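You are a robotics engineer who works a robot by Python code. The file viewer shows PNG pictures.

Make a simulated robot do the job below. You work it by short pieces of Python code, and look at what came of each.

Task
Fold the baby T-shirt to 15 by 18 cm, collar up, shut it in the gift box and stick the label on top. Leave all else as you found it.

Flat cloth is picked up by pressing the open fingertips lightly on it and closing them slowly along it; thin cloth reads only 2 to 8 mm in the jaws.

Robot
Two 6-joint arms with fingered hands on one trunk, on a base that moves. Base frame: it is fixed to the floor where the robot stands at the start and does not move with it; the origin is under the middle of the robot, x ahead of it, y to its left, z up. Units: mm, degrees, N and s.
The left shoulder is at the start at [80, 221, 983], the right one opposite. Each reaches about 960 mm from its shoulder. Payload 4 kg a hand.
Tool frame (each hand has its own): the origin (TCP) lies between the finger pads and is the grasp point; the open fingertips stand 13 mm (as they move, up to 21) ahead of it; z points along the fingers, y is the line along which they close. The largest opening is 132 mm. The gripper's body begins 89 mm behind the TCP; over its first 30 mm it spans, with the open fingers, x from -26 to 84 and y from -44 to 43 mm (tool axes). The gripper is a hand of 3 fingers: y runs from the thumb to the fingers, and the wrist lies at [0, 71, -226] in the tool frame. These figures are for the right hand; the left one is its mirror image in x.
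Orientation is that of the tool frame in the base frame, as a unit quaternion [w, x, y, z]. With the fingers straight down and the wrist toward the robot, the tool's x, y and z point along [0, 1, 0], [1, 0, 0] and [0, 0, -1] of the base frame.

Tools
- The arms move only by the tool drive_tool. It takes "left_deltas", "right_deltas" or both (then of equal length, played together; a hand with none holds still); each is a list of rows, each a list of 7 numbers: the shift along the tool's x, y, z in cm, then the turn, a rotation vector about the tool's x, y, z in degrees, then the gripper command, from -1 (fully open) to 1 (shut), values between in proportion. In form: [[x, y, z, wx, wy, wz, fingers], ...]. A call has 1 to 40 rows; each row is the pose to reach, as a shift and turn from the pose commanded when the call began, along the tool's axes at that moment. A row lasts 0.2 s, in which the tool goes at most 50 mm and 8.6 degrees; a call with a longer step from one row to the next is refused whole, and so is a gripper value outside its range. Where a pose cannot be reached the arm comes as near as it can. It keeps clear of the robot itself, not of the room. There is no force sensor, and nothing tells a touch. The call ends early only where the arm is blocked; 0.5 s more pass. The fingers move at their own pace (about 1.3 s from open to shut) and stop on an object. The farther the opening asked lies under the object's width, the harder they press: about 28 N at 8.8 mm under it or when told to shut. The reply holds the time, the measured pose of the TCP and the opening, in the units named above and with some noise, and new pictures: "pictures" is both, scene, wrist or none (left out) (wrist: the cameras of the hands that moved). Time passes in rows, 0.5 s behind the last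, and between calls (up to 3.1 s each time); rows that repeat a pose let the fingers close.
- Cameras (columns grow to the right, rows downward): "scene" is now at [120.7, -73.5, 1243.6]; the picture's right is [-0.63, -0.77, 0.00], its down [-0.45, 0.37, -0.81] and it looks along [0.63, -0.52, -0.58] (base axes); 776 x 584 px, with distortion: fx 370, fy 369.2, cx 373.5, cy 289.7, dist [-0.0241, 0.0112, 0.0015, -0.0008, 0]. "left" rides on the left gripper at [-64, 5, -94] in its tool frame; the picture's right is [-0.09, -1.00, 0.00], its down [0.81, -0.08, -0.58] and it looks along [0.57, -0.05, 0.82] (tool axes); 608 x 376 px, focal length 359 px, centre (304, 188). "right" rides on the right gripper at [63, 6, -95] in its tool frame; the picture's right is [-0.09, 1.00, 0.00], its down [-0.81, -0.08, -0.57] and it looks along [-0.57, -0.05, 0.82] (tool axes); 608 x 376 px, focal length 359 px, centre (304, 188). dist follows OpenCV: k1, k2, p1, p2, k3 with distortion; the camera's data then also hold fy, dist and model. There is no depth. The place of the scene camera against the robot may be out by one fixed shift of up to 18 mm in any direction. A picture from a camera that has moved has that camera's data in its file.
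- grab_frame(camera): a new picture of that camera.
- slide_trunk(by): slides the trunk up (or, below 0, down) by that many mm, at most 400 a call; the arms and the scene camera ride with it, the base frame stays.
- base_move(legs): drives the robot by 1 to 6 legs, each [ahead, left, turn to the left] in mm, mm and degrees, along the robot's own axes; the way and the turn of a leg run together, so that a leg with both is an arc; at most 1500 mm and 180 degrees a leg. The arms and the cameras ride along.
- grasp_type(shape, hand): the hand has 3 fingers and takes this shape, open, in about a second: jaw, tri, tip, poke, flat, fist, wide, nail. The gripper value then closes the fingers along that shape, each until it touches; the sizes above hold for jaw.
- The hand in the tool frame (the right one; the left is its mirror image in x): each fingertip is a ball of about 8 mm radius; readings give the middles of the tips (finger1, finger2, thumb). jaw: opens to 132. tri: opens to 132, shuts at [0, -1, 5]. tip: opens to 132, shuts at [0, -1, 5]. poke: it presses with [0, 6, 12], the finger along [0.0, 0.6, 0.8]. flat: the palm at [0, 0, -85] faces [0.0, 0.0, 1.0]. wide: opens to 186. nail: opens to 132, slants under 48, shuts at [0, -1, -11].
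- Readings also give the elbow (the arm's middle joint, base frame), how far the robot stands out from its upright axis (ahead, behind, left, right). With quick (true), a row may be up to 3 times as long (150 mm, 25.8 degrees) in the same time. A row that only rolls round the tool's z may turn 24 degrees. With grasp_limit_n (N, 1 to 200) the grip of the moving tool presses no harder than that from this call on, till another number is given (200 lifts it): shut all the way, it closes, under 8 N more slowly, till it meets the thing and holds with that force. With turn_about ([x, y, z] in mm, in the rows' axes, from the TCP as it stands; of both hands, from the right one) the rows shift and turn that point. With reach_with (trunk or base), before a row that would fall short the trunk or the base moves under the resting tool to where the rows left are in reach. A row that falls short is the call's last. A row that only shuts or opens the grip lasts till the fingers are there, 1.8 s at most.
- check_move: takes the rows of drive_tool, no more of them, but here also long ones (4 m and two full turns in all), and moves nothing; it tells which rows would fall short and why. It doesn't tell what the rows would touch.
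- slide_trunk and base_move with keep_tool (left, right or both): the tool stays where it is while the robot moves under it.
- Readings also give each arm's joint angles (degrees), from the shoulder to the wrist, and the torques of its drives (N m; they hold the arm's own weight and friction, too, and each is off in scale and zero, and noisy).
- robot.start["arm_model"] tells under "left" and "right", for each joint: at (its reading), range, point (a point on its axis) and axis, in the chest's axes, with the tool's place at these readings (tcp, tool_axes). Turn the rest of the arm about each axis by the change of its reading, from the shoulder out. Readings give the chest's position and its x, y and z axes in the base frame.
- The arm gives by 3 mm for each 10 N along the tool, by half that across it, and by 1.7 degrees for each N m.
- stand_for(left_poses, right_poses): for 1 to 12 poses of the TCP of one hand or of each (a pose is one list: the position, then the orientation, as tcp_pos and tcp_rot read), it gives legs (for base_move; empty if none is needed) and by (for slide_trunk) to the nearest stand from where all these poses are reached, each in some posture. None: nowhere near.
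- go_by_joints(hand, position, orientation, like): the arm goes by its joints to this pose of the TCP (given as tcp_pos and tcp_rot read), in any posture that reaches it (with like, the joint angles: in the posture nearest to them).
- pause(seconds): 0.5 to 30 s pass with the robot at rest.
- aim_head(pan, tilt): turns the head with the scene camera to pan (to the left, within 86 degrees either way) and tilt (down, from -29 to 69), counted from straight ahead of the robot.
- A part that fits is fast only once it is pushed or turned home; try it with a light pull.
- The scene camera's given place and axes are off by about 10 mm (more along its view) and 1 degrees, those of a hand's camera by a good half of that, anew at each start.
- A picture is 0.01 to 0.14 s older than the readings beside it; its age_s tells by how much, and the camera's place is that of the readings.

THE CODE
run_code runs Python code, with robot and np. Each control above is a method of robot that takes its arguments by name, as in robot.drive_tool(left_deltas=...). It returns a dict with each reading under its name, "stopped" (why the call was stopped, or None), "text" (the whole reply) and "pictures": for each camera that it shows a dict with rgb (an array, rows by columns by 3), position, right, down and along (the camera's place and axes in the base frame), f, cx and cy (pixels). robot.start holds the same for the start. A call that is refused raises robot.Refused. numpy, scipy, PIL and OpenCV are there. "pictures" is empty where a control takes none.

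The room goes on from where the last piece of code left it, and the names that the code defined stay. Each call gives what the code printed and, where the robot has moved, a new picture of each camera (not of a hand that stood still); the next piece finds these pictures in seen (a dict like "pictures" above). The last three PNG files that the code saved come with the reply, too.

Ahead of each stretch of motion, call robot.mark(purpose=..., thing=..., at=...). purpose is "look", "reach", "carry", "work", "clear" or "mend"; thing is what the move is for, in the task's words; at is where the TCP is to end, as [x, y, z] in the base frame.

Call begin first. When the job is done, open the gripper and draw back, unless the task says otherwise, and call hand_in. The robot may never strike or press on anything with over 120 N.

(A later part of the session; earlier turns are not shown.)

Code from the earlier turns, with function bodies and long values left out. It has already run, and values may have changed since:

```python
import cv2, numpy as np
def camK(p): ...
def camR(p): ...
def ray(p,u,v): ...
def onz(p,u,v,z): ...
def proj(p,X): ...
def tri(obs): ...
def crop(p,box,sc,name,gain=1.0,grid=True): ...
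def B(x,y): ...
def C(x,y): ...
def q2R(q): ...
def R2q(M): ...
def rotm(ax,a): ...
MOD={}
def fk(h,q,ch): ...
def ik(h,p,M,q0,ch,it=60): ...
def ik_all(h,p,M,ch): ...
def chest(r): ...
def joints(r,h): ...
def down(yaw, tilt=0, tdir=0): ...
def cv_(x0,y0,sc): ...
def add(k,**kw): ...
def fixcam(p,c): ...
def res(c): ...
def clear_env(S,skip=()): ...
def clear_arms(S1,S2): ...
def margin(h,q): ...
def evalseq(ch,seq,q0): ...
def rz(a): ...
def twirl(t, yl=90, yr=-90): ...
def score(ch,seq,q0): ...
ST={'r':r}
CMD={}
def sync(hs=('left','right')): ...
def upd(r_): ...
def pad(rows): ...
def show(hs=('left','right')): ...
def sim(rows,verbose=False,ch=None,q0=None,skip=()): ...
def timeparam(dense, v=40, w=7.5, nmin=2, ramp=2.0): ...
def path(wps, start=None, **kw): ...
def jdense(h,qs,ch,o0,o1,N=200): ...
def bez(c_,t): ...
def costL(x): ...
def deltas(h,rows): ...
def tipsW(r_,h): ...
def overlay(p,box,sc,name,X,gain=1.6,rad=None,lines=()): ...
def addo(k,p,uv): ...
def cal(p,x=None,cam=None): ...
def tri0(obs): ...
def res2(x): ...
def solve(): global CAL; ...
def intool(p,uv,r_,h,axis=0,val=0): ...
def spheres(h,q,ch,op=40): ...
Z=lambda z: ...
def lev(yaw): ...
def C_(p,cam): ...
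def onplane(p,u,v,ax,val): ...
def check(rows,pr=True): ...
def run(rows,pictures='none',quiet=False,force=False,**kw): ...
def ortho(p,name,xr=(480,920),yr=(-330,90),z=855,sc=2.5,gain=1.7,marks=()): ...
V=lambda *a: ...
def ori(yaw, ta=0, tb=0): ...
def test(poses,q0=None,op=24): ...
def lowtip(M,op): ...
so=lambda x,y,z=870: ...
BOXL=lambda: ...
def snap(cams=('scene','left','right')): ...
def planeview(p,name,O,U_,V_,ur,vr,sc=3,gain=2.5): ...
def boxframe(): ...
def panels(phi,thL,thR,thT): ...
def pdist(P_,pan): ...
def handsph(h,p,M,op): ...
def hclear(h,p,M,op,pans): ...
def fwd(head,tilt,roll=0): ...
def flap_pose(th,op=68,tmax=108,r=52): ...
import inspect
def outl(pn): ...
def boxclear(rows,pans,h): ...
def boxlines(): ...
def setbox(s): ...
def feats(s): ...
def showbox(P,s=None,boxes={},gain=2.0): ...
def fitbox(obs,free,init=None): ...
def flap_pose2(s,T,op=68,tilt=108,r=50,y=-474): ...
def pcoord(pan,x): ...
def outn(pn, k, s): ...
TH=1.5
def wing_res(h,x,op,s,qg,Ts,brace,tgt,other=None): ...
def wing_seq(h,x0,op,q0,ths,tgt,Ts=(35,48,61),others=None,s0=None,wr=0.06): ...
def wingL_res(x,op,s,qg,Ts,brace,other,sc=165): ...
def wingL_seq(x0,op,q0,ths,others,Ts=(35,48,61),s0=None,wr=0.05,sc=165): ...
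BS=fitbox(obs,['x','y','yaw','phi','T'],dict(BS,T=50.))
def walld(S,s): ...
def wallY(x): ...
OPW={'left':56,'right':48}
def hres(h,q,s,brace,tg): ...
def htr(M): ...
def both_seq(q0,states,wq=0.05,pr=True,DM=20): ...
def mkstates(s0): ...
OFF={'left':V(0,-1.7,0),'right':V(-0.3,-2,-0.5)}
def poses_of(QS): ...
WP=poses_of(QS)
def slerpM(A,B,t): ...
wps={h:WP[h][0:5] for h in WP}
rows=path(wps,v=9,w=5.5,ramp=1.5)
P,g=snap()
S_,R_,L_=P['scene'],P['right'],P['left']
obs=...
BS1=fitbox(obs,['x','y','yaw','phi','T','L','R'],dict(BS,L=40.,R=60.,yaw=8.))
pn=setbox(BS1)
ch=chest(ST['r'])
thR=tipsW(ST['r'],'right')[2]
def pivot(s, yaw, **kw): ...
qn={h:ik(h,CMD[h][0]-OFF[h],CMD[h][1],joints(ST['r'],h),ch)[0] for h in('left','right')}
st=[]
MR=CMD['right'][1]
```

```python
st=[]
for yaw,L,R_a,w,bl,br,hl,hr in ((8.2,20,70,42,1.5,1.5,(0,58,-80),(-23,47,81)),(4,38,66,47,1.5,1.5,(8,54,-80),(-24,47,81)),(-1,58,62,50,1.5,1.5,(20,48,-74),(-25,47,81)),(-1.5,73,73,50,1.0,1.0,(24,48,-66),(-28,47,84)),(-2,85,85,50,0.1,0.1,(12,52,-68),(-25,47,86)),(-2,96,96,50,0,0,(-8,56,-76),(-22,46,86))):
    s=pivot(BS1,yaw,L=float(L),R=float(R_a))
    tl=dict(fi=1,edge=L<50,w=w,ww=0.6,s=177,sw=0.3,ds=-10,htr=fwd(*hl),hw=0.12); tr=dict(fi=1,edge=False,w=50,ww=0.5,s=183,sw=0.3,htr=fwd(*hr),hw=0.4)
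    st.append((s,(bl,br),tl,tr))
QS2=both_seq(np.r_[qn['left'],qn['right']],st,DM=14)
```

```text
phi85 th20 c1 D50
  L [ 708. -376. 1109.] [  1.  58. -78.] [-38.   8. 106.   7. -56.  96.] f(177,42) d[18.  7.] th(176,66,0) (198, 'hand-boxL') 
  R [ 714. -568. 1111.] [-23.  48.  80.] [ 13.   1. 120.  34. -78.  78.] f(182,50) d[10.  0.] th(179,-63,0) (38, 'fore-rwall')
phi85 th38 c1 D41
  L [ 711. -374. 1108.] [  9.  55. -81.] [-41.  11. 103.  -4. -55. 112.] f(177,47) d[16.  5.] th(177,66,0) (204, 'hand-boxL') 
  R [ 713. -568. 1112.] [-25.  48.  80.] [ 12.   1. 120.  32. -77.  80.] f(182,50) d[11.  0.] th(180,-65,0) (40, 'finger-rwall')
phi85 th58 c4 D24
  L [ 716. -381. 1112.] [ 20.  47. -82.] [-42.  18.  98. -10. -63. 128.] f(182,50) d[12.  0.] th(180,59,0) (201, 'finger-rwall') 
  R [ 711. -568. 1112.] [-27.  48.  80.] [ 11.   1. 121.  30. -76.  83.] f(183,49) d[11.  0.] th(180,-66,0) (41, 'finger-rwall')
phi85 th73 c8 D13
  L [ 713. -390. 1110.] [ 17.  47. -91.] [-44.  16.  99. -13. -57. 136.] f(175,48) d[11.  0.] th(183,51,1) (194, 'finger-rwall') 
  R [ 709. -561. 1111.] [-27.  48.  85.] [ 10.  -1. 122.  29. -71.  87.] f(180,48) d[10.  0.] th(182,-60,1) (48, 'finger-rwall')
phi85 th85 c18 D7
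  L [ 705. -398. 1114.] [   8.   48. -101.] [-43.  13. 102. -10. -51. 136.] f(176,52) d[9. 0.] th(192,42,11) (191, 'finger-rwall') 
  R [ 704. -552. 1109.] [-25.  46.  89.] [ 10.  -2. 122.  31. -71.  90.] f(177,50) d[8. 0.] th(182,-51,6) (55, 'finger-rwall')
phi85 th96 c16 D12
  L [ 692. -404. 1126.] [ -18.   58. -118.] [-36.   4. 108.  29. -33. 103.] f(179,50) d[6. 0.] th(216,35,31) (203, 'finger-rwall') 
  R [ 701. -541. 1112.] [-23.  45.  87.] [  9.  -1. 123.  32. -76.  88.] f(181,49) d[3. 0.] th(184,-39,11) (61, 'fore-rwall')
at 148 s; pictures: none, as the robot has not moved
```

```python
def hres(h,q,s,brace,tg):
    op=OPW[h]; p,M,_,_=fk(h,q,ch); k='wR' if h=='right' else 'wL'; pn=setbox(s); S,N=handsph(h,p,M,op); N=np.array(N); out=[]
    n=outn(pn,k,s); fs=np.array([nm[0]=='f' for nm in N]); ti=np.isin(N,['f1tip','f2tip']); tips=S[ti,:3]; d=(tips-pn[k][0])@n-8-TH
    dd=pdist(S[:,:3],pn[k])-S[:,3]-0.5; uw=np.array([pcoord(pn[k],t) for t in tips]); a=np.exp(-(d-d.min())/1.5); u,w=(a/a.sum())@uw
    if tg['edge']: out+=[2*dd[fs].min(),2*min(0,d[0]),2*min(0,d[1])]
    else: out+=[2*d.min(),0,0]
    out+=[tg['ww']*(w-tg['w']),tg['sw']*(u-tg['s']),0.8*max(0,u-(208-22*w/65-7))]
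    th=S[N=='thtip',:3][0]; dl=-(th-pn['lid'][0])@outn(pn,'lid',s)-8-TH; ut,wt=pcoord(pn['lid'],th)
    out+=[brace*dl,2*min(0,dl-(0 if brace>0.5 else 2)),0.8*max(0,abs(wt)-77),0.03*brace*(ut-u-tg.get('ds',0))]
    rest=~(ti|(N=='thtip')); mg=np.where(np.isin(N,['f1_0','f2_0','th_0']),0.5,4)
    for kk in('lid','wL','wR'):
        m=rest&(~fs if (kk==k and tg['edge']) else True); out+=list(0.8*np.minimum(0,pdist(S[:,:3],pn[kk])-S[:,3]-mg)*m)
    out+=list(0.5*np.minimum(0,pdist(S[:,:3],pn['flap'])-S[:,3]-7))+list(0.6*np.minimum(0,walld(S,s)-8))
    A=spheres(h,q,ch,op); rg=MOD[h]['rng']
    out+=list(0.5*np.minimum(0,np.minimum(q-rg[:,0],rg[:,1]-q)-6))+[0.3*min(0,abs(q[4])-26)]+list(0.5*np.minimum(0,A[:,1]-A[:,3]-wallY(A[:,0])-19))
    return np.array(out),A,f"f({u:.0f},{w:.0f}) d{d.round(0)} th({ut:.0f},{wt:.0f},{dl:.0f})"
st=[]
for yaw,L,R_a,w,bl,br,hl,hr in ((8.2,20,70,42,1.5,1.5,(0,60,-78),(-23,47,81)),(4,38,66,47,1.5,1.5,(10,62,-74),(-24,47,81)),(-1,58,62,50,1.5,1.5,(22,64,-68),(-25,47,81)),(-1.5,73,73,50,1.0,1.0,(26,66,-64),(-28,46,86)),(-2,85,85,50,0.1,0.1,(14,66,-66),(-25,45,88)),(-2,96,96,50,0,0,(-5,66,-70),(-22,45,88))):
    s=pivot(BS1,yaw,L=float(L),R=float(R_a))
    tl=dict(fi=1,edge=L<50,w=w,ww=0.6,s=175,sw=0.3,ds=-15,htr=fwd(*hl),hw=0.4); tr=dict(fi=1,edge=False,w=50,ww=0.5,s=183,sw=0.3,htr=fwd(*hr),hw=0.4)
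    st.append((s,(bl,br),tl,tr))
QS2=both_seq(np.r_[qn['left'],qn['right']],st,DM=14)
```

```text
phi85 th20 c1 D53
  L [ 708. -375. 1107.] [ -0.  60. -78.] [-38.   7. 106.   8. -54.  93.] f(175,42) d[19.  9.] th(173,66,-0) (192, 'hand-boxL') 
  R [ 714. -568. 1111.] [-23.  48.  80.] [ 13.   1. 120.  33. -78.  78.] f(182,50) d[10.  0.] th(179,-63,0) (38, 'fore-rwall')
phi85 th38 c2 D47
  L [ 712. -373. 1101.] [ 11.  62. -74.] [-43.  10. 101. -10. -52. 108.] f(173,46) d[16.  8.] th(165,68,0) (182, 'hand-boxL') 
  R [ 713. -568. 1112.] [-25.  48.  80.] [ 12.   1. 120.  32. -77.  80.] f(182,50) d[11.  0.] th(180,-65,0) (40, 'finger-rwall')
phi85 th58 c13 D13
  L [ 715. -383. 1109.] [ 25.  62. -71.] [-48.  17.  93. -26. -59. 126.] f(185,48) d[7. 1.] th(172,60,1) (187, 'hand-rwall') 
  R [ 711. -568. 1112.] [-26.  48.  81.] [ 12.   1. 121.  31. -76.  82.] f(182,49) d[11.  0.] th(181,-66,0) (40, 'finger-rwall')
phi85 th73 c39 D9
  L [ 711. -393. 1108.] [ 25.  65. -76.] [-50.  16.  91. -35. -54. 134.] f(184,46) d[4. 1.] th(174,50,3) (177, 'hand-rwall') 
  R [ 709. -561. 1108.] [-22.  44.  90.] [ 13.   1. 120.  36. -76.  87.] f(175,47) d[11.  0.] th(180,-58,2) (37, 'fore-rwall')
phi85 th85 c9 D14
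  L [ 689. -398. 1075.] [ 17.  67. -67.] [-50.  11.  93. -26. -51. 118.] f(175,49) d[0. 5.] th(139,43,36) (152, 'hand-boxL') 
  R [ 702. -551. 1113.] [-24.  46.  87.] [ 10.  -1. 123.  31. -74.  88.] f(182,50) d[7. 0.] th(185,-49,9) (56, 'finger-rwall')
phi85 th96 c3 D27
  L [ 676. -405. 1075.] [ -3.  66. -69.] [-44.   4. 102.   2. -47.  88.] f(175,50) d[-0. 10.] th(143,34,60) (149, 'hand-boxL') 
  R [ 698. -541. 1113.] [-22.  45.  88.] [ 10.  -1. 123.  33. -75.  88.] f(183,50) d[ 3. -0.] th(185,-38,14) (59, 'fore-rwall')
at 148 s; pictures: none, as the robot has not moved
```

```python
st=[]
for yaw,L,R_a,w,bl,br,hl,hr in ((8.2,20,70,42,1.5,1.5,(0,58,-80),(-23,47,81)),(4,38,66,47,1.5,1.5,(9,55,-81),(-24,47,81)),(-1,58,62,50,1.5,1.5,(19,47,-83),(-25,47,81)),(-1.5,72,72,50,1.0,1.0,(17,47,-91),(-27,47,85))):
    s=pivot(BS1,yaw,L=float(L),R=float(R_a))
    tl=dict(fi=1,edge=L<50,w=w,ww=0.6,s=177,sw=0.3,ds=0,htr=fwd(*hl),hw=0.3); tr=dict(fi=1,edge=False,w=50,ww=0.5,s=183,sw=0.3,htr=fwd(*hr),hw=0.4)
    st.append((s,(bl,br),tl,tr))
QS2=both_seq(np.r_[qn['left'],qn['right']],st,DM=14)
OFF={'left':V(0.5,-2.2,-1),'right':V(0.2,-1.3,-0.5)}
WP2=poses_of(QS2)
# the right hand holds still till the left has caught up
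pc=CMD['right']
WP2['right'][0]=(pc[0],pc[1],48); WP2['right'][1]=(pc[0]+V(0,-1,-1),pc[1],48); WP2['right'][2]=(pc[0]+V(-0.5,-2,-2),WP2['right'][2][1],48)
rows=path(WP2,v=8,w=5,ramp=1.5); sim(rows,skip=('back',))
robot.mark(purpose='mend',thing='left side wing of the gift box lid',at=WP2['left'][-1][0].round().tolist())
r=run(rows)
P,g=snap()
showbox(P,st[-1][0]); print(tipsW(ST['r'],'right').round(1),tipsW(ST['r'],'left').round(1))
```

```text
phi85 th20 c1 D51
  L [ 708. -375. 1110.] [ -0.  58. -80.] [-38.   8. 106.   9. -55.  96.] f(177,42) d[18.  7.] th(177,65,0) (199, 'hand-boxL') 
  R [ 714. -568. 1111.] [-23.  48.  80.] [ 13.   1. 120.  33. -78.  78.] f(182,50) d[10.  0.] th(179,-63,0) (38, 'fore-rwall')
phi85 th38 c1 D41
  L [ 711. -374. 1108.] [  9.  55. -82.] [-41.  11. 103.  -3. -56. 112.] f(177,47) d[16.  5.] th(177,66,0) (205, 'hand-boxL') 
  R [ 713. -568. 1111.] [-25.  48.  80.] [ 12.   1. 120.  32. -77.  80.] f(182,50) d[11.  0.] th(180,-65,0) (40, 'finger-rwall')
phi85 th58 c3 D26
  L [ 716. -381. 1112.] [ 19.  47. -83.] [-42.  18.  99. -10. -63. 128.] f(182,50) d[12.  0.] th(181,59,0) (201, 'finger-rwall') 
  R [ 712. -568. 1112.] [-27.  48.  80.] [ 11.   1. 121.  30. -77.  83.] f(182,49) d[11.  0.] th(180,-66,0) (41, 'finger-rwall')
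phi85 th72 c4 D13
  L [ 713. -389. 1110.] [ 17.  48. -91.] [-44.  16.  98. -14. -57. 136.] f(176,49) d[11.  0.] th(183,52,1) (195, 'finger-rwall') 
  R [ 709. -562. 1112.] [-27.  48.  85.] [ 10.  -1. 122.  29. -71.  87.] f(180,48) d[10.  0.] th(182,-60,1) (48, 'finger-rwall')
n 10 {'err': (np.float64(0.0), 9, 'right'), 'arms': ((12, 'hand-hand'), 9), 'left': ((164, 'finger-boxL'), 9), 'left_m': (36.2, 9), 'right': ((36, 'fore-rwall'), 4), 'right_m': (25.5, 9)} {'left': [-44.0, 17.0, 98.0, -14.0, -57.0, 136.0], 'right': [10.0, -1.0, 122.0, 29.0, -71.0, 87.0]}
left [ 712.3 -389.1 1109.7] off [-1.2  2.2  0.6] ang 0.4 w 55.8 q [-43.7  16.2  99.  -13.6 -57.3 135.1] tq [-1.08, 14.86, 7.26, 0.19, 1.43, 0.18]
right [ 708.7 -561.8 1113.2] off [-0.2  1.6  2.2] ang 0.3 w 47.1 q [  9.8  -1.3 122.2  28.9 -71.5  86.9] tq [-2.03, 7.53, 7.62, 0.53, 0.42, 0.18]
t 150.7 chest [116.5, -264.6, 1500.9] stopped None
[[ 706.8 -594.7 1120.9]
 [ 691.4 -591.4 1103.9]
 [ 725.3 -533.3 1107.1]] [[ 712.7 -349.8 1114.7]
 [ 696.3 -354.5 1097.2]
 [ 725.9 -422.6 1107.4]]
at 151 s; pictures: scene, right, left, s.png, l.png, r.png
```

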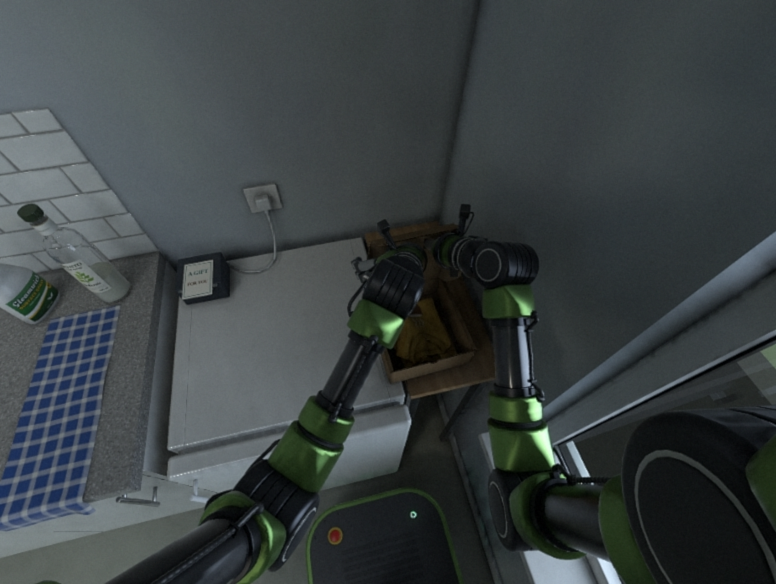

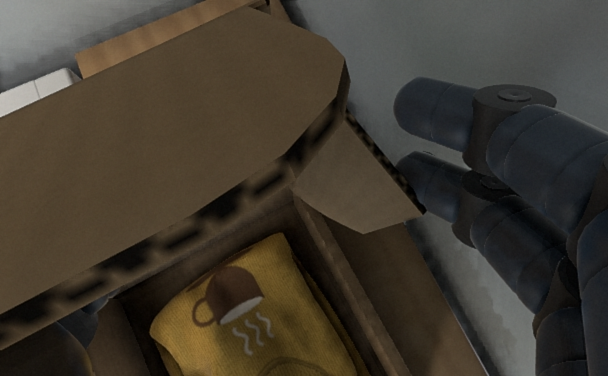

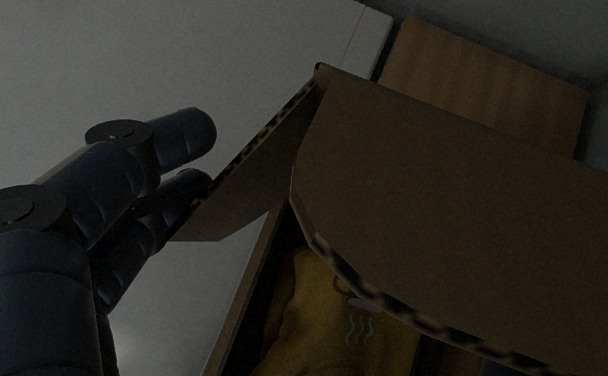

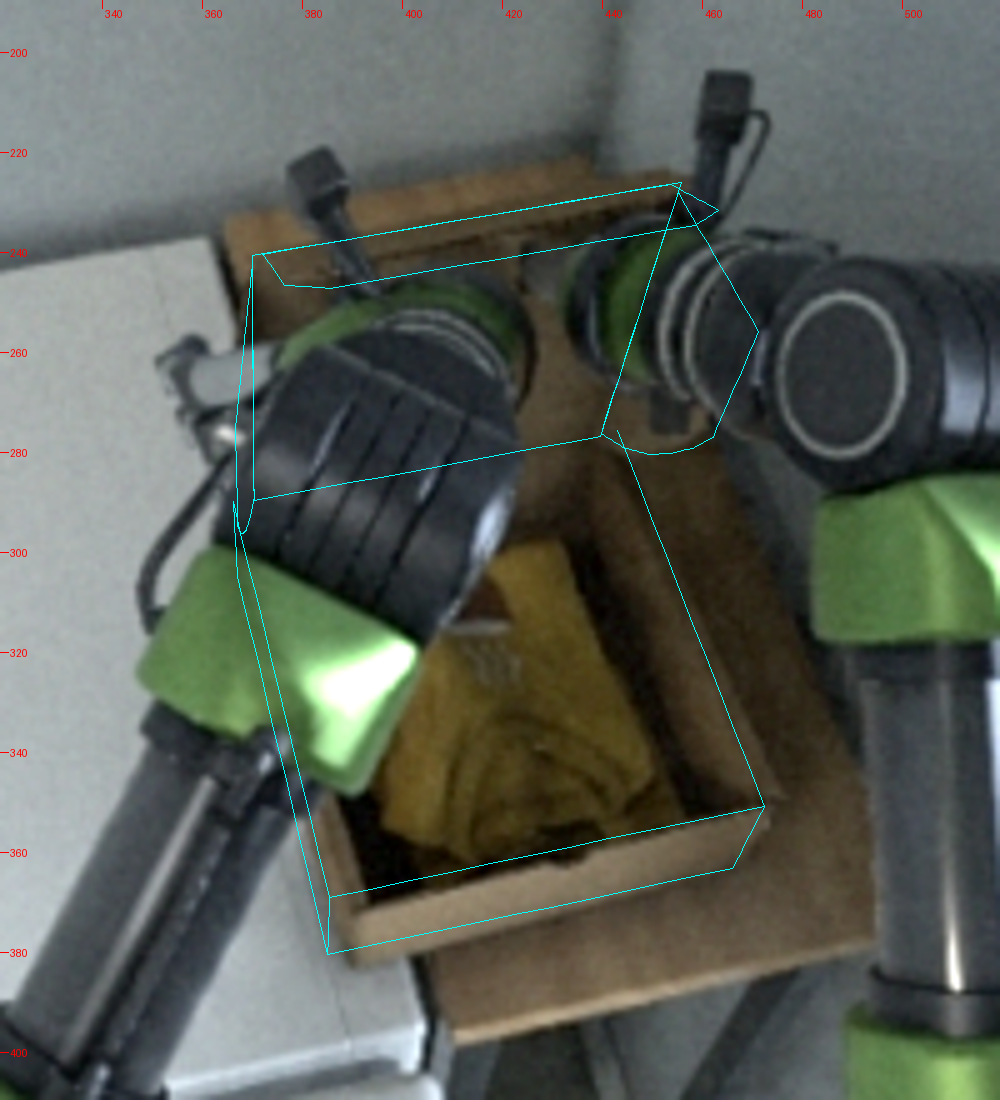

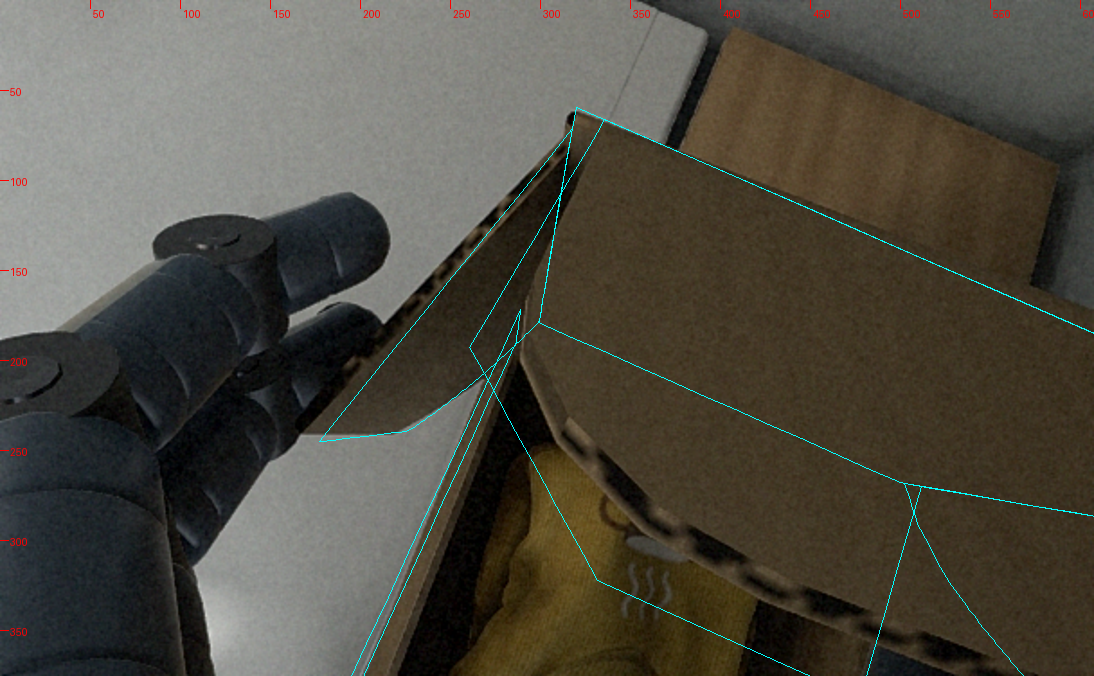

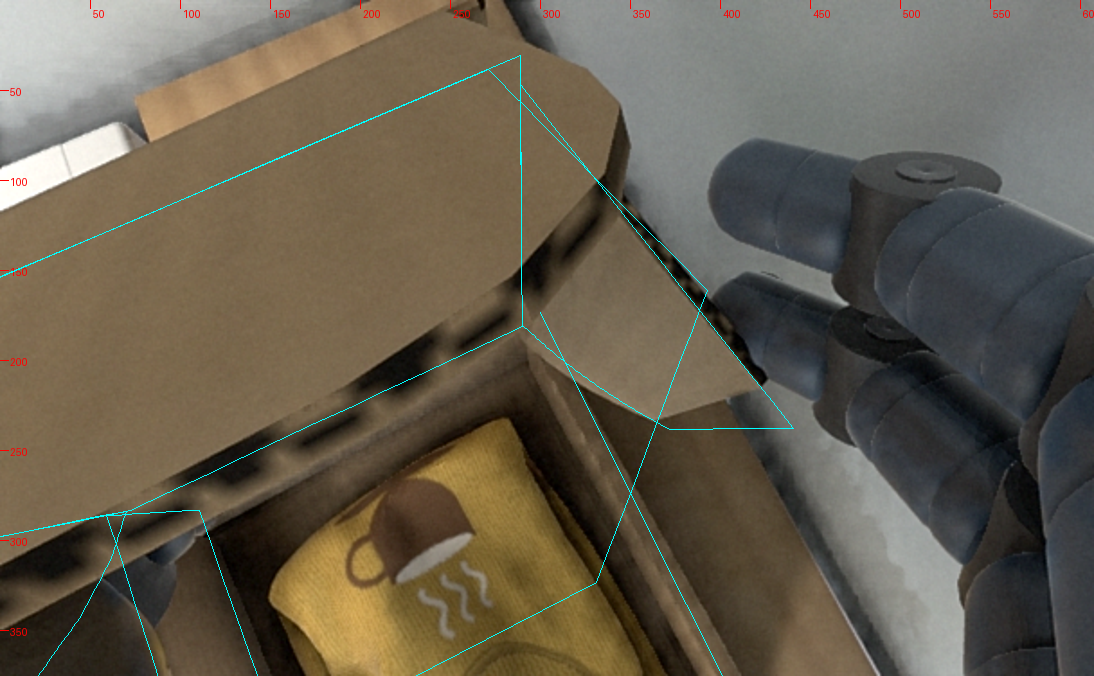

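```python
S_,R_,L_=P['scene'],P['right'],P['left']
obs=[(S_,'flb',(389,383)),(S_,'frt',(475.6,349.5)),(S_,'flt',(390,372.3)),
 (L_,'cl',(317,63)),(L_,'Lt',(165,240)),(L_,'Lb',(221,240)),(L_,('cl','cr'),(600,169)),(L_,('flb','blb'),(205,365)),(L_,('Tl','Tr'),(500,350)),(L_,('L0','Lt'),(240,160)),
 (R_,'cr',(269,-2)),(R_,('cl','cr'),(10,113)),(R_,'Rt',(424,211)),(R_,'Rb',(364,233)),(R_,('Tl','Tr'),(100,274)),(R_,('bri','fri'),(350,292))]
BS2=fitbox(obs,['x','y','yaw','phi','T','L','R'],dict(st[-1][0])); showbox(P,BS2)
def report(s):
    pn=setbox(s)
    for h in('left','right'):
        k='wL' if h=='left' else 'wR'; print(h,hclear(h,CMD[h][0]-OFF[h],CMD[h][1],OPW[h],pn))
        for t in tipsW(ST['r'],h): print('   wing',np.round(pcoord(pn[k],t)),round((t-pn[k][0])@outn(pn,k,s),1),'lid',np.round(pcoord(pn['lid'],t)),round((t-pn['lid'][0])@outn(pn,'lid',s),1))
report(BS2)
```

```text
{'x': 751.1, 'y': -472.8, 'yaw': 0.8, 'phi': 86.7, 'L': 68.8, 'R': 74.3, 'T': 46.9} [-0.8 -0.4 -1.   0.3 -1.2 -1.2 -0.4 -2.6  0.6  0.4 -1.2  1.1 -1.1  6.  -1.2  1.2 -0.7  1.   1.2  0.4  1.6  1.  -0.2  1.   1.7]
left {'lid': (3.1, 'thtip'), 'wL': (-1.3, 'f2tip'), 'wR': (104.8, 'th_2'), 'flap': (12.3, 'th_2'), 'wall': (195, 'th_2')}
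   wing [191.  35.] 19.2 lid [191. 124.] -25.6
   wing [174.  50.] 8.7 lid [174. 119.] -43.0
   wing [182.  -2.] -44.6 lid [182.  51.] -13.9
right {'lid': (7.4, 'thtip'), 'wL': (106.9, 'th_2'), 'wR': (-0.1, 'f2_0'), 'flap': (13.6, 'th_2'), 'wall': (48, 'f1_2')}
   wing [197.  41.] 17.8 lid [ 197. -121.] -34.7
   wing [181.  56.] 10.0 lid [ 181. -118.] -51.1
   wing [182.   7.] -36.0 lid [182. -60.] -16.2
at 151 s; pictures: s.png, l.png, r.png
```

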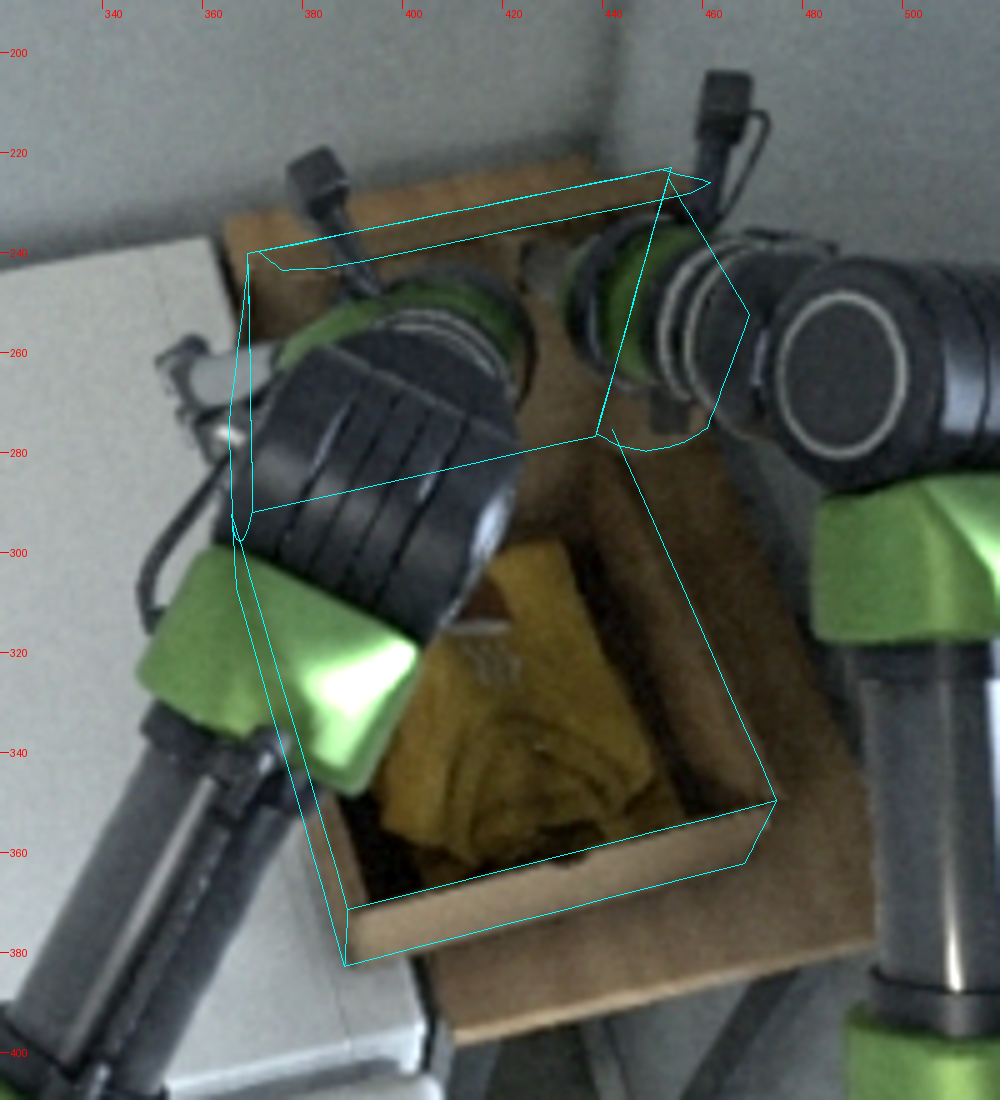

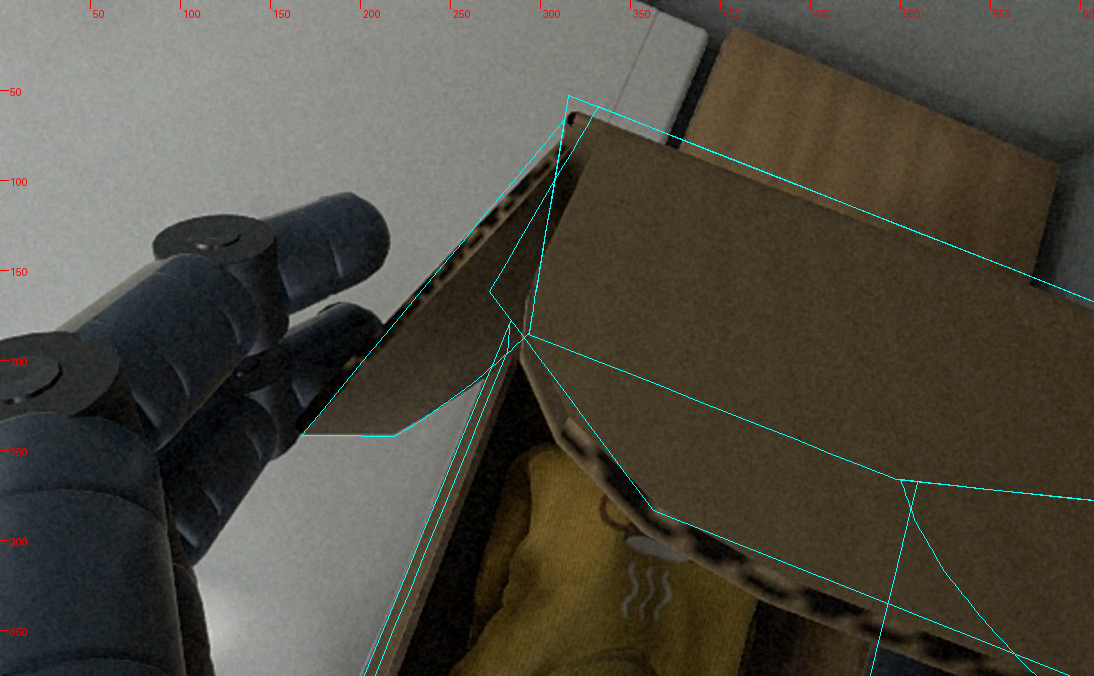

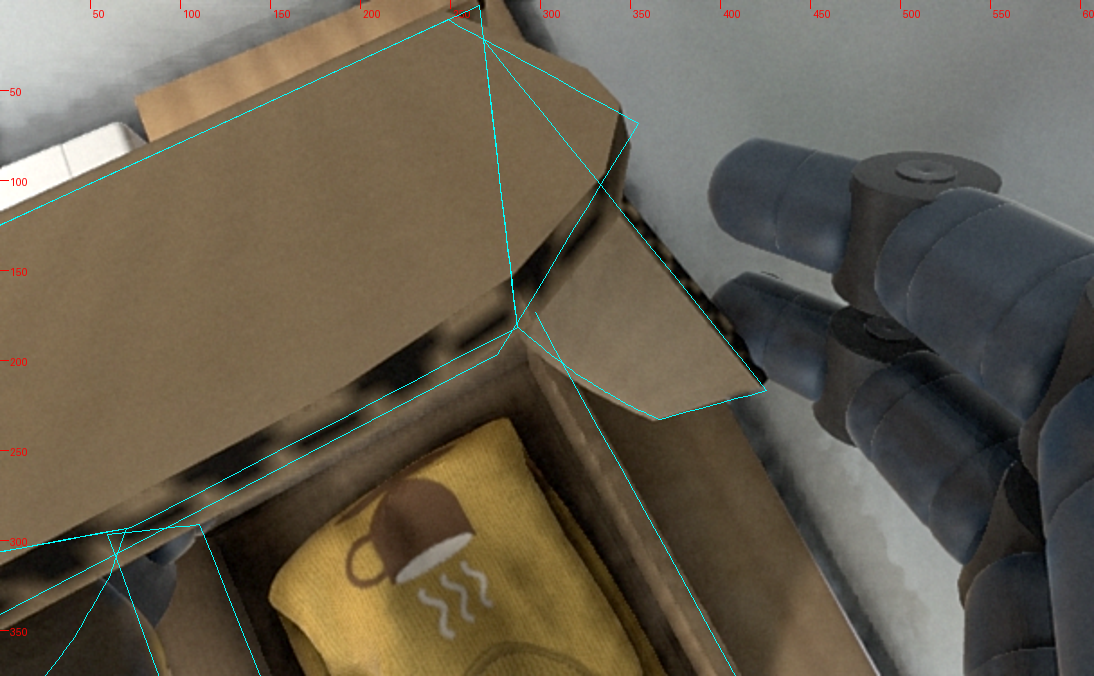

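```python
ch=chest(ST['r']); BS2['T']=47.
qn={h:ik(h,CMD[h][0]-OFF[h],CMD[h][1],joints(ST['r'],h),ch)[0] for h in('left','right')}
def T_(w,s,M,hw=0.3): return dict(fi=1,edge=False,w=w,ww=0.8,s=s,sw=0.6,htr=M,hw=hw)
st=[(dict(BS2,L=80.,R=84.),(0,0),T_(46,174,fwd(2,50,-90)),T_(54.5,181,fwd(-26,47,86))),
    (dict(BS2,L=90.,R=94.),(0,0),T_(43,174,fwd(-10,54,-90)),T_(53,181,fwd(-24,46,86))),
    (dict(BS2,L=98.,R=103.),(0,0),T_(40.5,174,fwd(-20,57,-90)),T_(51.5,181,fwd(-22,46,86)))]
for ph in (77,67,57,48,40,33):
    st.append((dict(BS2,L=98.,R=103.,phi=float(ph)),(0,0),T_(40,174,fwd(-25,57+(87-ph)*0.45,-88),0.15),T_(51.5,181,fwd(-20,46+(87-ph)*0.7,88),0.05)))
QS3=both_seq(np.r_[qn['left'],qn['right']],st,DM=14)
```

```text
phi87 th80 c0 D14
  L [ 699. -399. 1108.] [  2.  50. -90.] [-41.  11. 104.   4. -55. 114.] f(174,46) d[ 3. -0.] th(181,38,26) (190, 'finger-rwall') 
  R [ 706. -553. 1114.] [-26.  47.  86.] [  9.  -1. 122.  30. -73.  88.] f(181,54) d[8. 0.] th(184,-52,10) (55, 'finger-rwall')
phi87 th90 c1 D35
  L [ 682. -405. 1093.] [ -8.  54. -89.] [-39.   7. 106.  16. -52.  98.] f(174,43) d[-0.  3.] th(168,32,51) (191, 'finger-rwall') 
  R [ 704. -544. 1113.] [-24.  46.  86.] [  9.  -1. 123.  31. -75.  88.] f(181,53) d[4. 0.] th(184,-42,13) (63, 'finger-rwall')
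phi87 th98 c1 D36
  L [ 677. -408. 1090.] [-18.  56. -89.] [-36.   5. 106.  31. -53.  81.] f(174,41) d[-0.  6.] th(165,31,63) (182, 'hand-boxL') 
  R [ 700. -534. 1108.] [-22.  46.  86.] [  8.  -2. 123.  32. -75.  86.] f(181,51) d[ 1. -0.] th(179,-31,18) (67, 'fore-rwall')
phi77 th98 c1 D46
  L [ 647. -406. 1077.] [-22.  59. -87.] [-36.  -0. 108.  36. -52.  71.] f(174,40) d[-0.  8.] th(169,34,69) (163, 'hand-boxL') 
  R [ 672. -535. 1096.] [-23.  44.  87.] [  9.  -6. 126.  32. -75.  88.] f(181,51) d[ 1. -0.] th(175,-32,17) (67, 'fore-rwall')
phi67 th98 c1 D39
  L [ 620. -406. 1060.] [-24.  63. -87.] [-38.  -5. 109.  39. -45.  65.] f(174,40) d[-0.  8.] th(175,35,70) (139, 'hand-boxF') 
  R [ 641. -533. 1075.] [-21.  44.  87.] [ 11. -12. 127.  35. -72.  82.] f(181,52) d[0. 0.] th(170,-30,24) (63, 'fore-rwall')
phi57 th98 c2 D19
  L [ 597. -406. 1039.] [-24.  67. -87.] [-41.  -9. 107.  43. -37.  58.] f(174,40) d[-0.  8.] th(181,34,70) (113, 'hand-boxF') 
  R [ 608. -533. 1042.] [-20.  48.  81.] [ 13. -20. 127.  38. -68.  68.] f(181,52) d[-0.  3.] th(164,-28,42) (63, 'fore-rwall')
phi48 th98 c2 D14
  L [ 579. -406. 1016.] [-25.  70. -86.] [-43. -12. 103.  49. -30.  48.] f(174,40) d[0. 8.] th(186,35,69) (92, 'hand-boxF') 
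  R [ 590. -533. 1016.] [-18.  55.  82.] [ 15. -26. 123.  46. -58.  52.] f(181,52) d[0. 4.] th(163,-28,46) (62, 'fore-rwall')
phi40 th98 c2 D14
  L [ 566. -406.  993.] [-26.  73. -84.] [-44. -13.  99.  59. -26.  34.] f(174,40) d[0. 8.] th(191,36,69) (76, 'hand-boxF') 
  R [ 578. -533.  993.] [-16.  61.  84.] [ 18. -29. 118.  59. -52.  34.] f(181,52) d[0. 4.] th(164,-28,48) (59, 'fore-rwall')
phi33 th98 c3 D14
  L [ 557. -405.  973.] [-28.  74. -84.] [-44. -13.  95.  70. -25.  22.] f(174,40) d[0. 8.] th(196,37,68) (64, 'hand-boxF') 
  R [ 570. -533.  971.] [-13.  66.  87.] [ 23. -30. 111.  71. -52.  17.] f(181,52) d[0. 4.] th(166,-28,49) (51, 'fore-rwall')
at 151 s; pictures: none, as the robot has not moved
```

```python
src=inspect.getsource(hres).replace("a=np.exp(-(d-d.min())/1.5); u,w=(a/a.sum())@uw","u,w=uw[1]").replace("out+=[2*d.min(),0,0]","out+=[2*d[1],2*min(0,d[0]-1.5),0]")
exec(src)
st=[(dict(BS2,L=79.,R=85.),(0,0),T_(46.5,174,fwd(3,52,-94)),T_(54.5,181,fwd(-26,47,86))),
    (dict(BS2,L=88.,R=96.),(0,0),T_(43.5,174,fwd(-11,60,-99)),T_(53,181,fwd(-24,46,87))),
    (dict(BS2,L=97.,R=106.),(0,0),T_(40,173,fwd(-26,68,-103)),T_(51.5,181,fwd(-22,46,88)))]
for ph in (77,67,57,48,40,33):
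    st.append((dict(BS2,L=97.,R=106.,phi=float(ph)),(0,0),T_(39,173,fwd(-33,70+(87-ph)*0.4,-100),0.15),T_(51.5,181,fwd(-20,46+(87-ph)*0.75,92),0.05)))
QS3=both_seq(np.r_[qn['left'],qn['right']],st,DM=14)
```

```text
phi87 th79 c0 D14
  L [ 702. -398. 1111.] [  3.  52. -94.] [-42.  10. 104.   1. -50. 118.] f(174,47) d[5. 0.] th(186,40,21) (192, 'finger-rwall') 
  R [ 706. -553. 1115.] [-26.  46.  88.] [ 10.  -1. 122.  30. -73.  90.] f(181,54) d[8. 0.] th(186,-52,9) (55, 'finger-rwall')
phi87 th88 c2 D14
  L [ 696. -405. 1113.] [ -6.  59. -96.] [-40.   6. 105.  12. -42. 104.] f(174,44) d[ 2. -0.] th(191,32,31) (191, 'finger-rwall') 
  R [ 706. -543. 1115.] [-24.  46.  89.] [  9.  -1. 123.  31. -73.  90.] f(181,53) d[5. 0.] th(187,-41,10) (64, 'fore-rwall')
phi87 th97 c8 D13
  L [ 693. -408. 1116.] [ -14.   67. -102.] [-38.   2. 104.  30. -31.  84.] f(173,40) d[1. 0.] th(198,29,38) (186, 'hand-boxL') 
  R [ 707. -534. 1116.] [-23.  45.  90.] [  8.  -1. 123.  31. -73.  91.] f(181,51) d[2. 0.] th(188,-32,9) (69, 'fore-rwall')
phi77 th97 c6 D13
  L [ 663. -408. 1105.] [ -16.   72. -101.] [-40.  -3. 105.  38. -24.  73.] f(173,39) d[1. 0.] th(200,30,37) (163, 'hand-boxL') 
  R [ 677. -534. 1104.] [-21.  52.  93.] [  9. -10. 126.  35. -61.  83.] f(181,51) d[2. 0.] th(186,-32,8) (72, 'fore-rwall')
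phi67 th97 c6 D13
  L [ 633. -406. 1091.] [ -24.   75. -104.] [-38.  -7. 105.  67. -26.  45.] f(173,39) d[1. 0.] th(208,34,39) (144, 'hand-boxL') 
  R [ 647. -535. 1088.] [-18.  60.  97.] [ 11. -20. 126.  48. -49.  66.] f(181,51) d[2. 0.] th(185,-32,8) (69, 'fore-rwall')
phi57 th97 c7 D13
  L [ 605. -405. 1069.] [ -26.   83. -102.] [-40. -11. 100.  98. -24.   5.] f(173,39) d[1. 0.] th(210,35,40) (106, 'hand-boxF') 
  R [ 620. -535. 1067.] [-17.  70. 100.] [ 14. -27. 121.  70. -40.  38.] f(181,51) d[1. 0.] th(184,-32,9) (67, 'fore-rwall')
phi48 th97 c5 D14
  L [ 584. -405. 1046.] [ -28.   90. -101.] [-41. -12.  92. 122. -30. -24.] f(173,39) d[2. 0.] th(214,37,38) (76, 'hand-boxF') 
  R [ 600. -535. 1044.] [-17.  77. 102.] [ 16. -30. 113.  94. -39.  11.] f(181,52) d[1. 0.] th(183,-32,9) (69, 'fore-rwall')
phi40 th97 c5 D14
  L [ 569. -405. 1022.] [-28.  97. -97.] [-42. -10.  83. 136. -37. -47.] f(173,39) d[2. 0.] th(214,37,38) (50, 'hand-boxF') 
  R [ 585. -535. 1022.] [-16.  85. 104.] [ 18. -30. 104. 114. -46. -14.] f(181,52) d[1. 0.] th(183,-32,9) (67, 'hand-boxF')
phi33 th97 c4 D13
  L [ 559. -404. 1002.] [-29. 101. -97.] [-43.  -8.  74. 143. -46. -58.] f(173,39) d[3. 0.] th(217,39,34) (41, 'hand-boxF') 
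  R [ 576. -535. 1001.] [-17.  91. 106.] [ 18. -28.  94. 126. -53. -29.] f(180,52) d[1. 0.] th(182,-32,9) (46, 'hand-boxF')
at 151 s; pictures: none, as the robot has not moved
```

```python
st=[(dict(BS2,L=79.,R=85.),(0,0),T_(46.5,174,fwd(3,54,-94)),T_(54.5,181,fwd(-26,47,86))),
    (dict(BS2,L=87.,R=95.),(0,0),T_(43.5,174,fwd(-12,66,-98),0.5),T_(53,181,fwd(-24,46,86))),
    (dict(BS2,L=93.,R=102.),(0,0),T_(41,173,fwd(-28,76,-100),0.5),T_(52,181,fwd(-23,46,87))),
    (dict(BS2,L=97.,R=107.),(0,0),T_(38,173,fwd(-43,82,-100),0.5),T_(51.5,181,fwd(-22,46,88)))]
for ph in (77,67,57,48,40,33):
    st.append((dict(BS2,L=97.,R=107.,phi=float(ph)),(0,0),T_(37.5,173,fwd(-46,84+(87-ph)*0.1,-99),0.3),T_(51.5,181,fwd(-20,46+(87-ph)*0.7,90),0.05)))
QS3=both_seq(np.r_[qn['left'],qn['right']],st,DM=14)
```

```text
phi87 th79 c0 D14
  L [ 702. -398. 1112.] [  3.  54. -94.] [-42.  10. 104.  -1. -48. 118.] f(174,47) d[5. 0.] th(187,40,22) (192, 'finger-rwall') 
  R [ 706. -553. 1115.] [-25.  46.  87.] [ 10.  -1. 122.  30. -73.  89.] f(181,54) d[8. 0.] th(186,-52,9) (55, 'finger-rwall')
phi87 th87 c2 D16
  L [ 693. -403. 1114.] [-10.  65. -97.] [-39.   3. 105.  20. -34.  92.] f(174,44) d[ 2. -0.] th(194,34,37) (188, 'hand-boxL') 
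  R [ 705. -543. 1114.] [-24.  46.  86.] [  9.  -1. 123.  31. -75.  88.] f(181,53) d[4. 0.] th(185,-41,12) (64, 'fore-rwall')
phi87 th93 c7 D25
  L [ 684. -403. 1116.] [ -26.   75. -101.] [-32.  -1. 103.  64. -37.  47.] f(173,41) d[1. 0.] th(199,36,55) (169, 'hand-boxL') 
  R [ 705. -536. 1115.] [-23.  46.  87.] [  8.  -1. 123.  31. -74.  88.] f(181,52) d[2. 0.] th(185,-34,11) (67, 'fore-rwall')
phi87 th97 c4 D40
  L [ 677. -398. 1116.] [ -41.   83. -101.] [-23.   1.  96.  87. -57.  20.] f(173,38) d[1. 0.] th(201,45,72) (156, 'hand-boxL') 
  R [ 706. -532. 1115.] [-23.  46.  89.] [  8.  -1. 123.  31. -73.  90.] f(181,52) d[1. 0.] th(187,-31,9) (71, 'fore-rwall')
phi77 th97 c2 D39
  L [ 648. -399. 1104.] [ -41.   87. -100.] [-24.  -3.  96.  93. -55.  10.] f(173,38) d[1. 0.] th(207,46,68) (136, 'hand-boxL') 
  R [ 676. -533. 1104.] [-21.  52.  93.] [  9. -10. 126.  35. -62.  83.] f(181,52) d[1. 0.] th(185,-31,8) (73, 'fore-rwall')
phi67 th97 c3 D33
  L [ 621. -398. 1089.] [ -42.   88. -100.] [-26.  -6.  96.  97. -55.   5.] f(173,38) d[1. 0.] th(214,47,62) (119, 'hand-boxL') 
  R [ 647. -534. 1088.] [-20.  61.  96.] [ 10. -20. 126.  45. -47.  68.] f(181,52) d[1. 0.] th(184,-32,8) (74, 'finger-rwall')
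phi57 th97 c4 D30
  L [ 597. -398. 1068.] [ -42.   91. -100.] [-28.  -9.  93. 103. -55.  -6.] f(173,38) d[1. 0.] th(219,47,56) (94, 'hand-boxF') 
  R [ 621. -534. 1067.] [-19.  69.  99.] [ 11. -27. 121.  67. -36.  41.] f(181,52) d[1. 0.] th(183,-32,7) (74, 'finger-rwall')
phi48 th97 c4 D27
  L [ 578. -398. 1047.] [ -43.   91. -100.] [-29. -10.  90. 106. -56. -10.] f(173,38) d[1. 0.] th(224,49,49) (79, 'hand-boxF') 
  R [ 602. -535. 1044.] [-20.  76. 101.] [ 12. -30. 114.  94. -32.  11.] f(180,52) d[1. 0.] th(180,-32,7) (75, 'finger-rwall')
phi40 th97 c4 D24
  L [ 566. -398. 1026.] [ -43.   92. -101.] [-30. -11.  87. 111. -55. -17.] f(173,38) d[1. 0.] th(226,48,40) (66, 'hand-boxF') 
  R [ 588. -535. 1022.] [-20.  83. 104.] [ 13. -30. 105. 118. -37. -16.] f(180,52) d[1. 0.] th(179,-32,7) (67, 'hand-boxF')
phi33 th97 c5 D24
  L [ 556. -398. 1004.] [-42.  94. -98.] [-32. -10.  81. 115. -57. -26.] f(173,38) d[1. 0.] th(226,48,38) (55, 'hand-boxF') 
  R [ 577. -535. 1001.] [-19.  90. 106.] [ 14. -28.  95. 132. -47. -33.] f(180,52) d[1. 0.] th(180,-32,7) (44, 'hand-boxF')
at 151 s; pictures: none, as the robot has not moved
```

```python
WP3=poses_of(QS3)
rows=path({h:WP3[h][:4] for h in WP3},v=8,w=6,ramp=1.5); sim(rows,skip=('back',))
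robot.mark(purpose='work',thing='side wings of the gift box lid',at=WP3['left'][3][0].round().tolist())
r=run(rows)
P,g=snap()
showbox(P,st[3][0]); print(tipsW(ST['r'],'right').round(1),tipsW(ST['r'],'left').round(1))
```

```text
n 13 {'err': (np.float64(0.0), 12, 'right'), 'arms': ((11, 'finger-finger'), 1), 'left': ((155, 'hand-boxL'), 12), 'left_m': (38.1, 0), 'right': ((47, 'finger-rwall'), 0), 'right_m': (24.3, 9)} {'left': [-23.0, 1.0, 96.0, 88.0, -57.0, 20.0], 'right': [8.0, -1.0, 123.0, 31.0, -73.0, 90.0]}
left [ 676.9 -397.1 1115. ] off [-0.3  3.6  0.2] ang 0.6 w 55.8 q [-22.6   0.4  96.4  87.7 -56.8  19.9] tq [-0.98, 11.09, 8.47, 1.02, -0.43, -0.23]
right [ 706.5 -532.9 1116. ] off [-0.2  0.9  1.2] ang 0.4 w 46.8 q [  7.6  -1.2 123.2  30.6 -72.9  89.7] tq [-2.51, 9.27, 7.86, 0.75, 0.47, 0.04]
t 154.2 chest [116.5, -264.3, 1500.9] stopped None
[[ 704.8 -568.4 1121.7]
 [ 691.3 -559.8 1105.1]
 [ 721.9 -503.5 1111.3]] [[ 707.  -371.6 1119. ]
 [ 700.  -374.3 1095.5]
 [ 657.  -427.2 1122. ]]
at 154 s; pictures: scene, right, left, s.png, l.png, r.png
```

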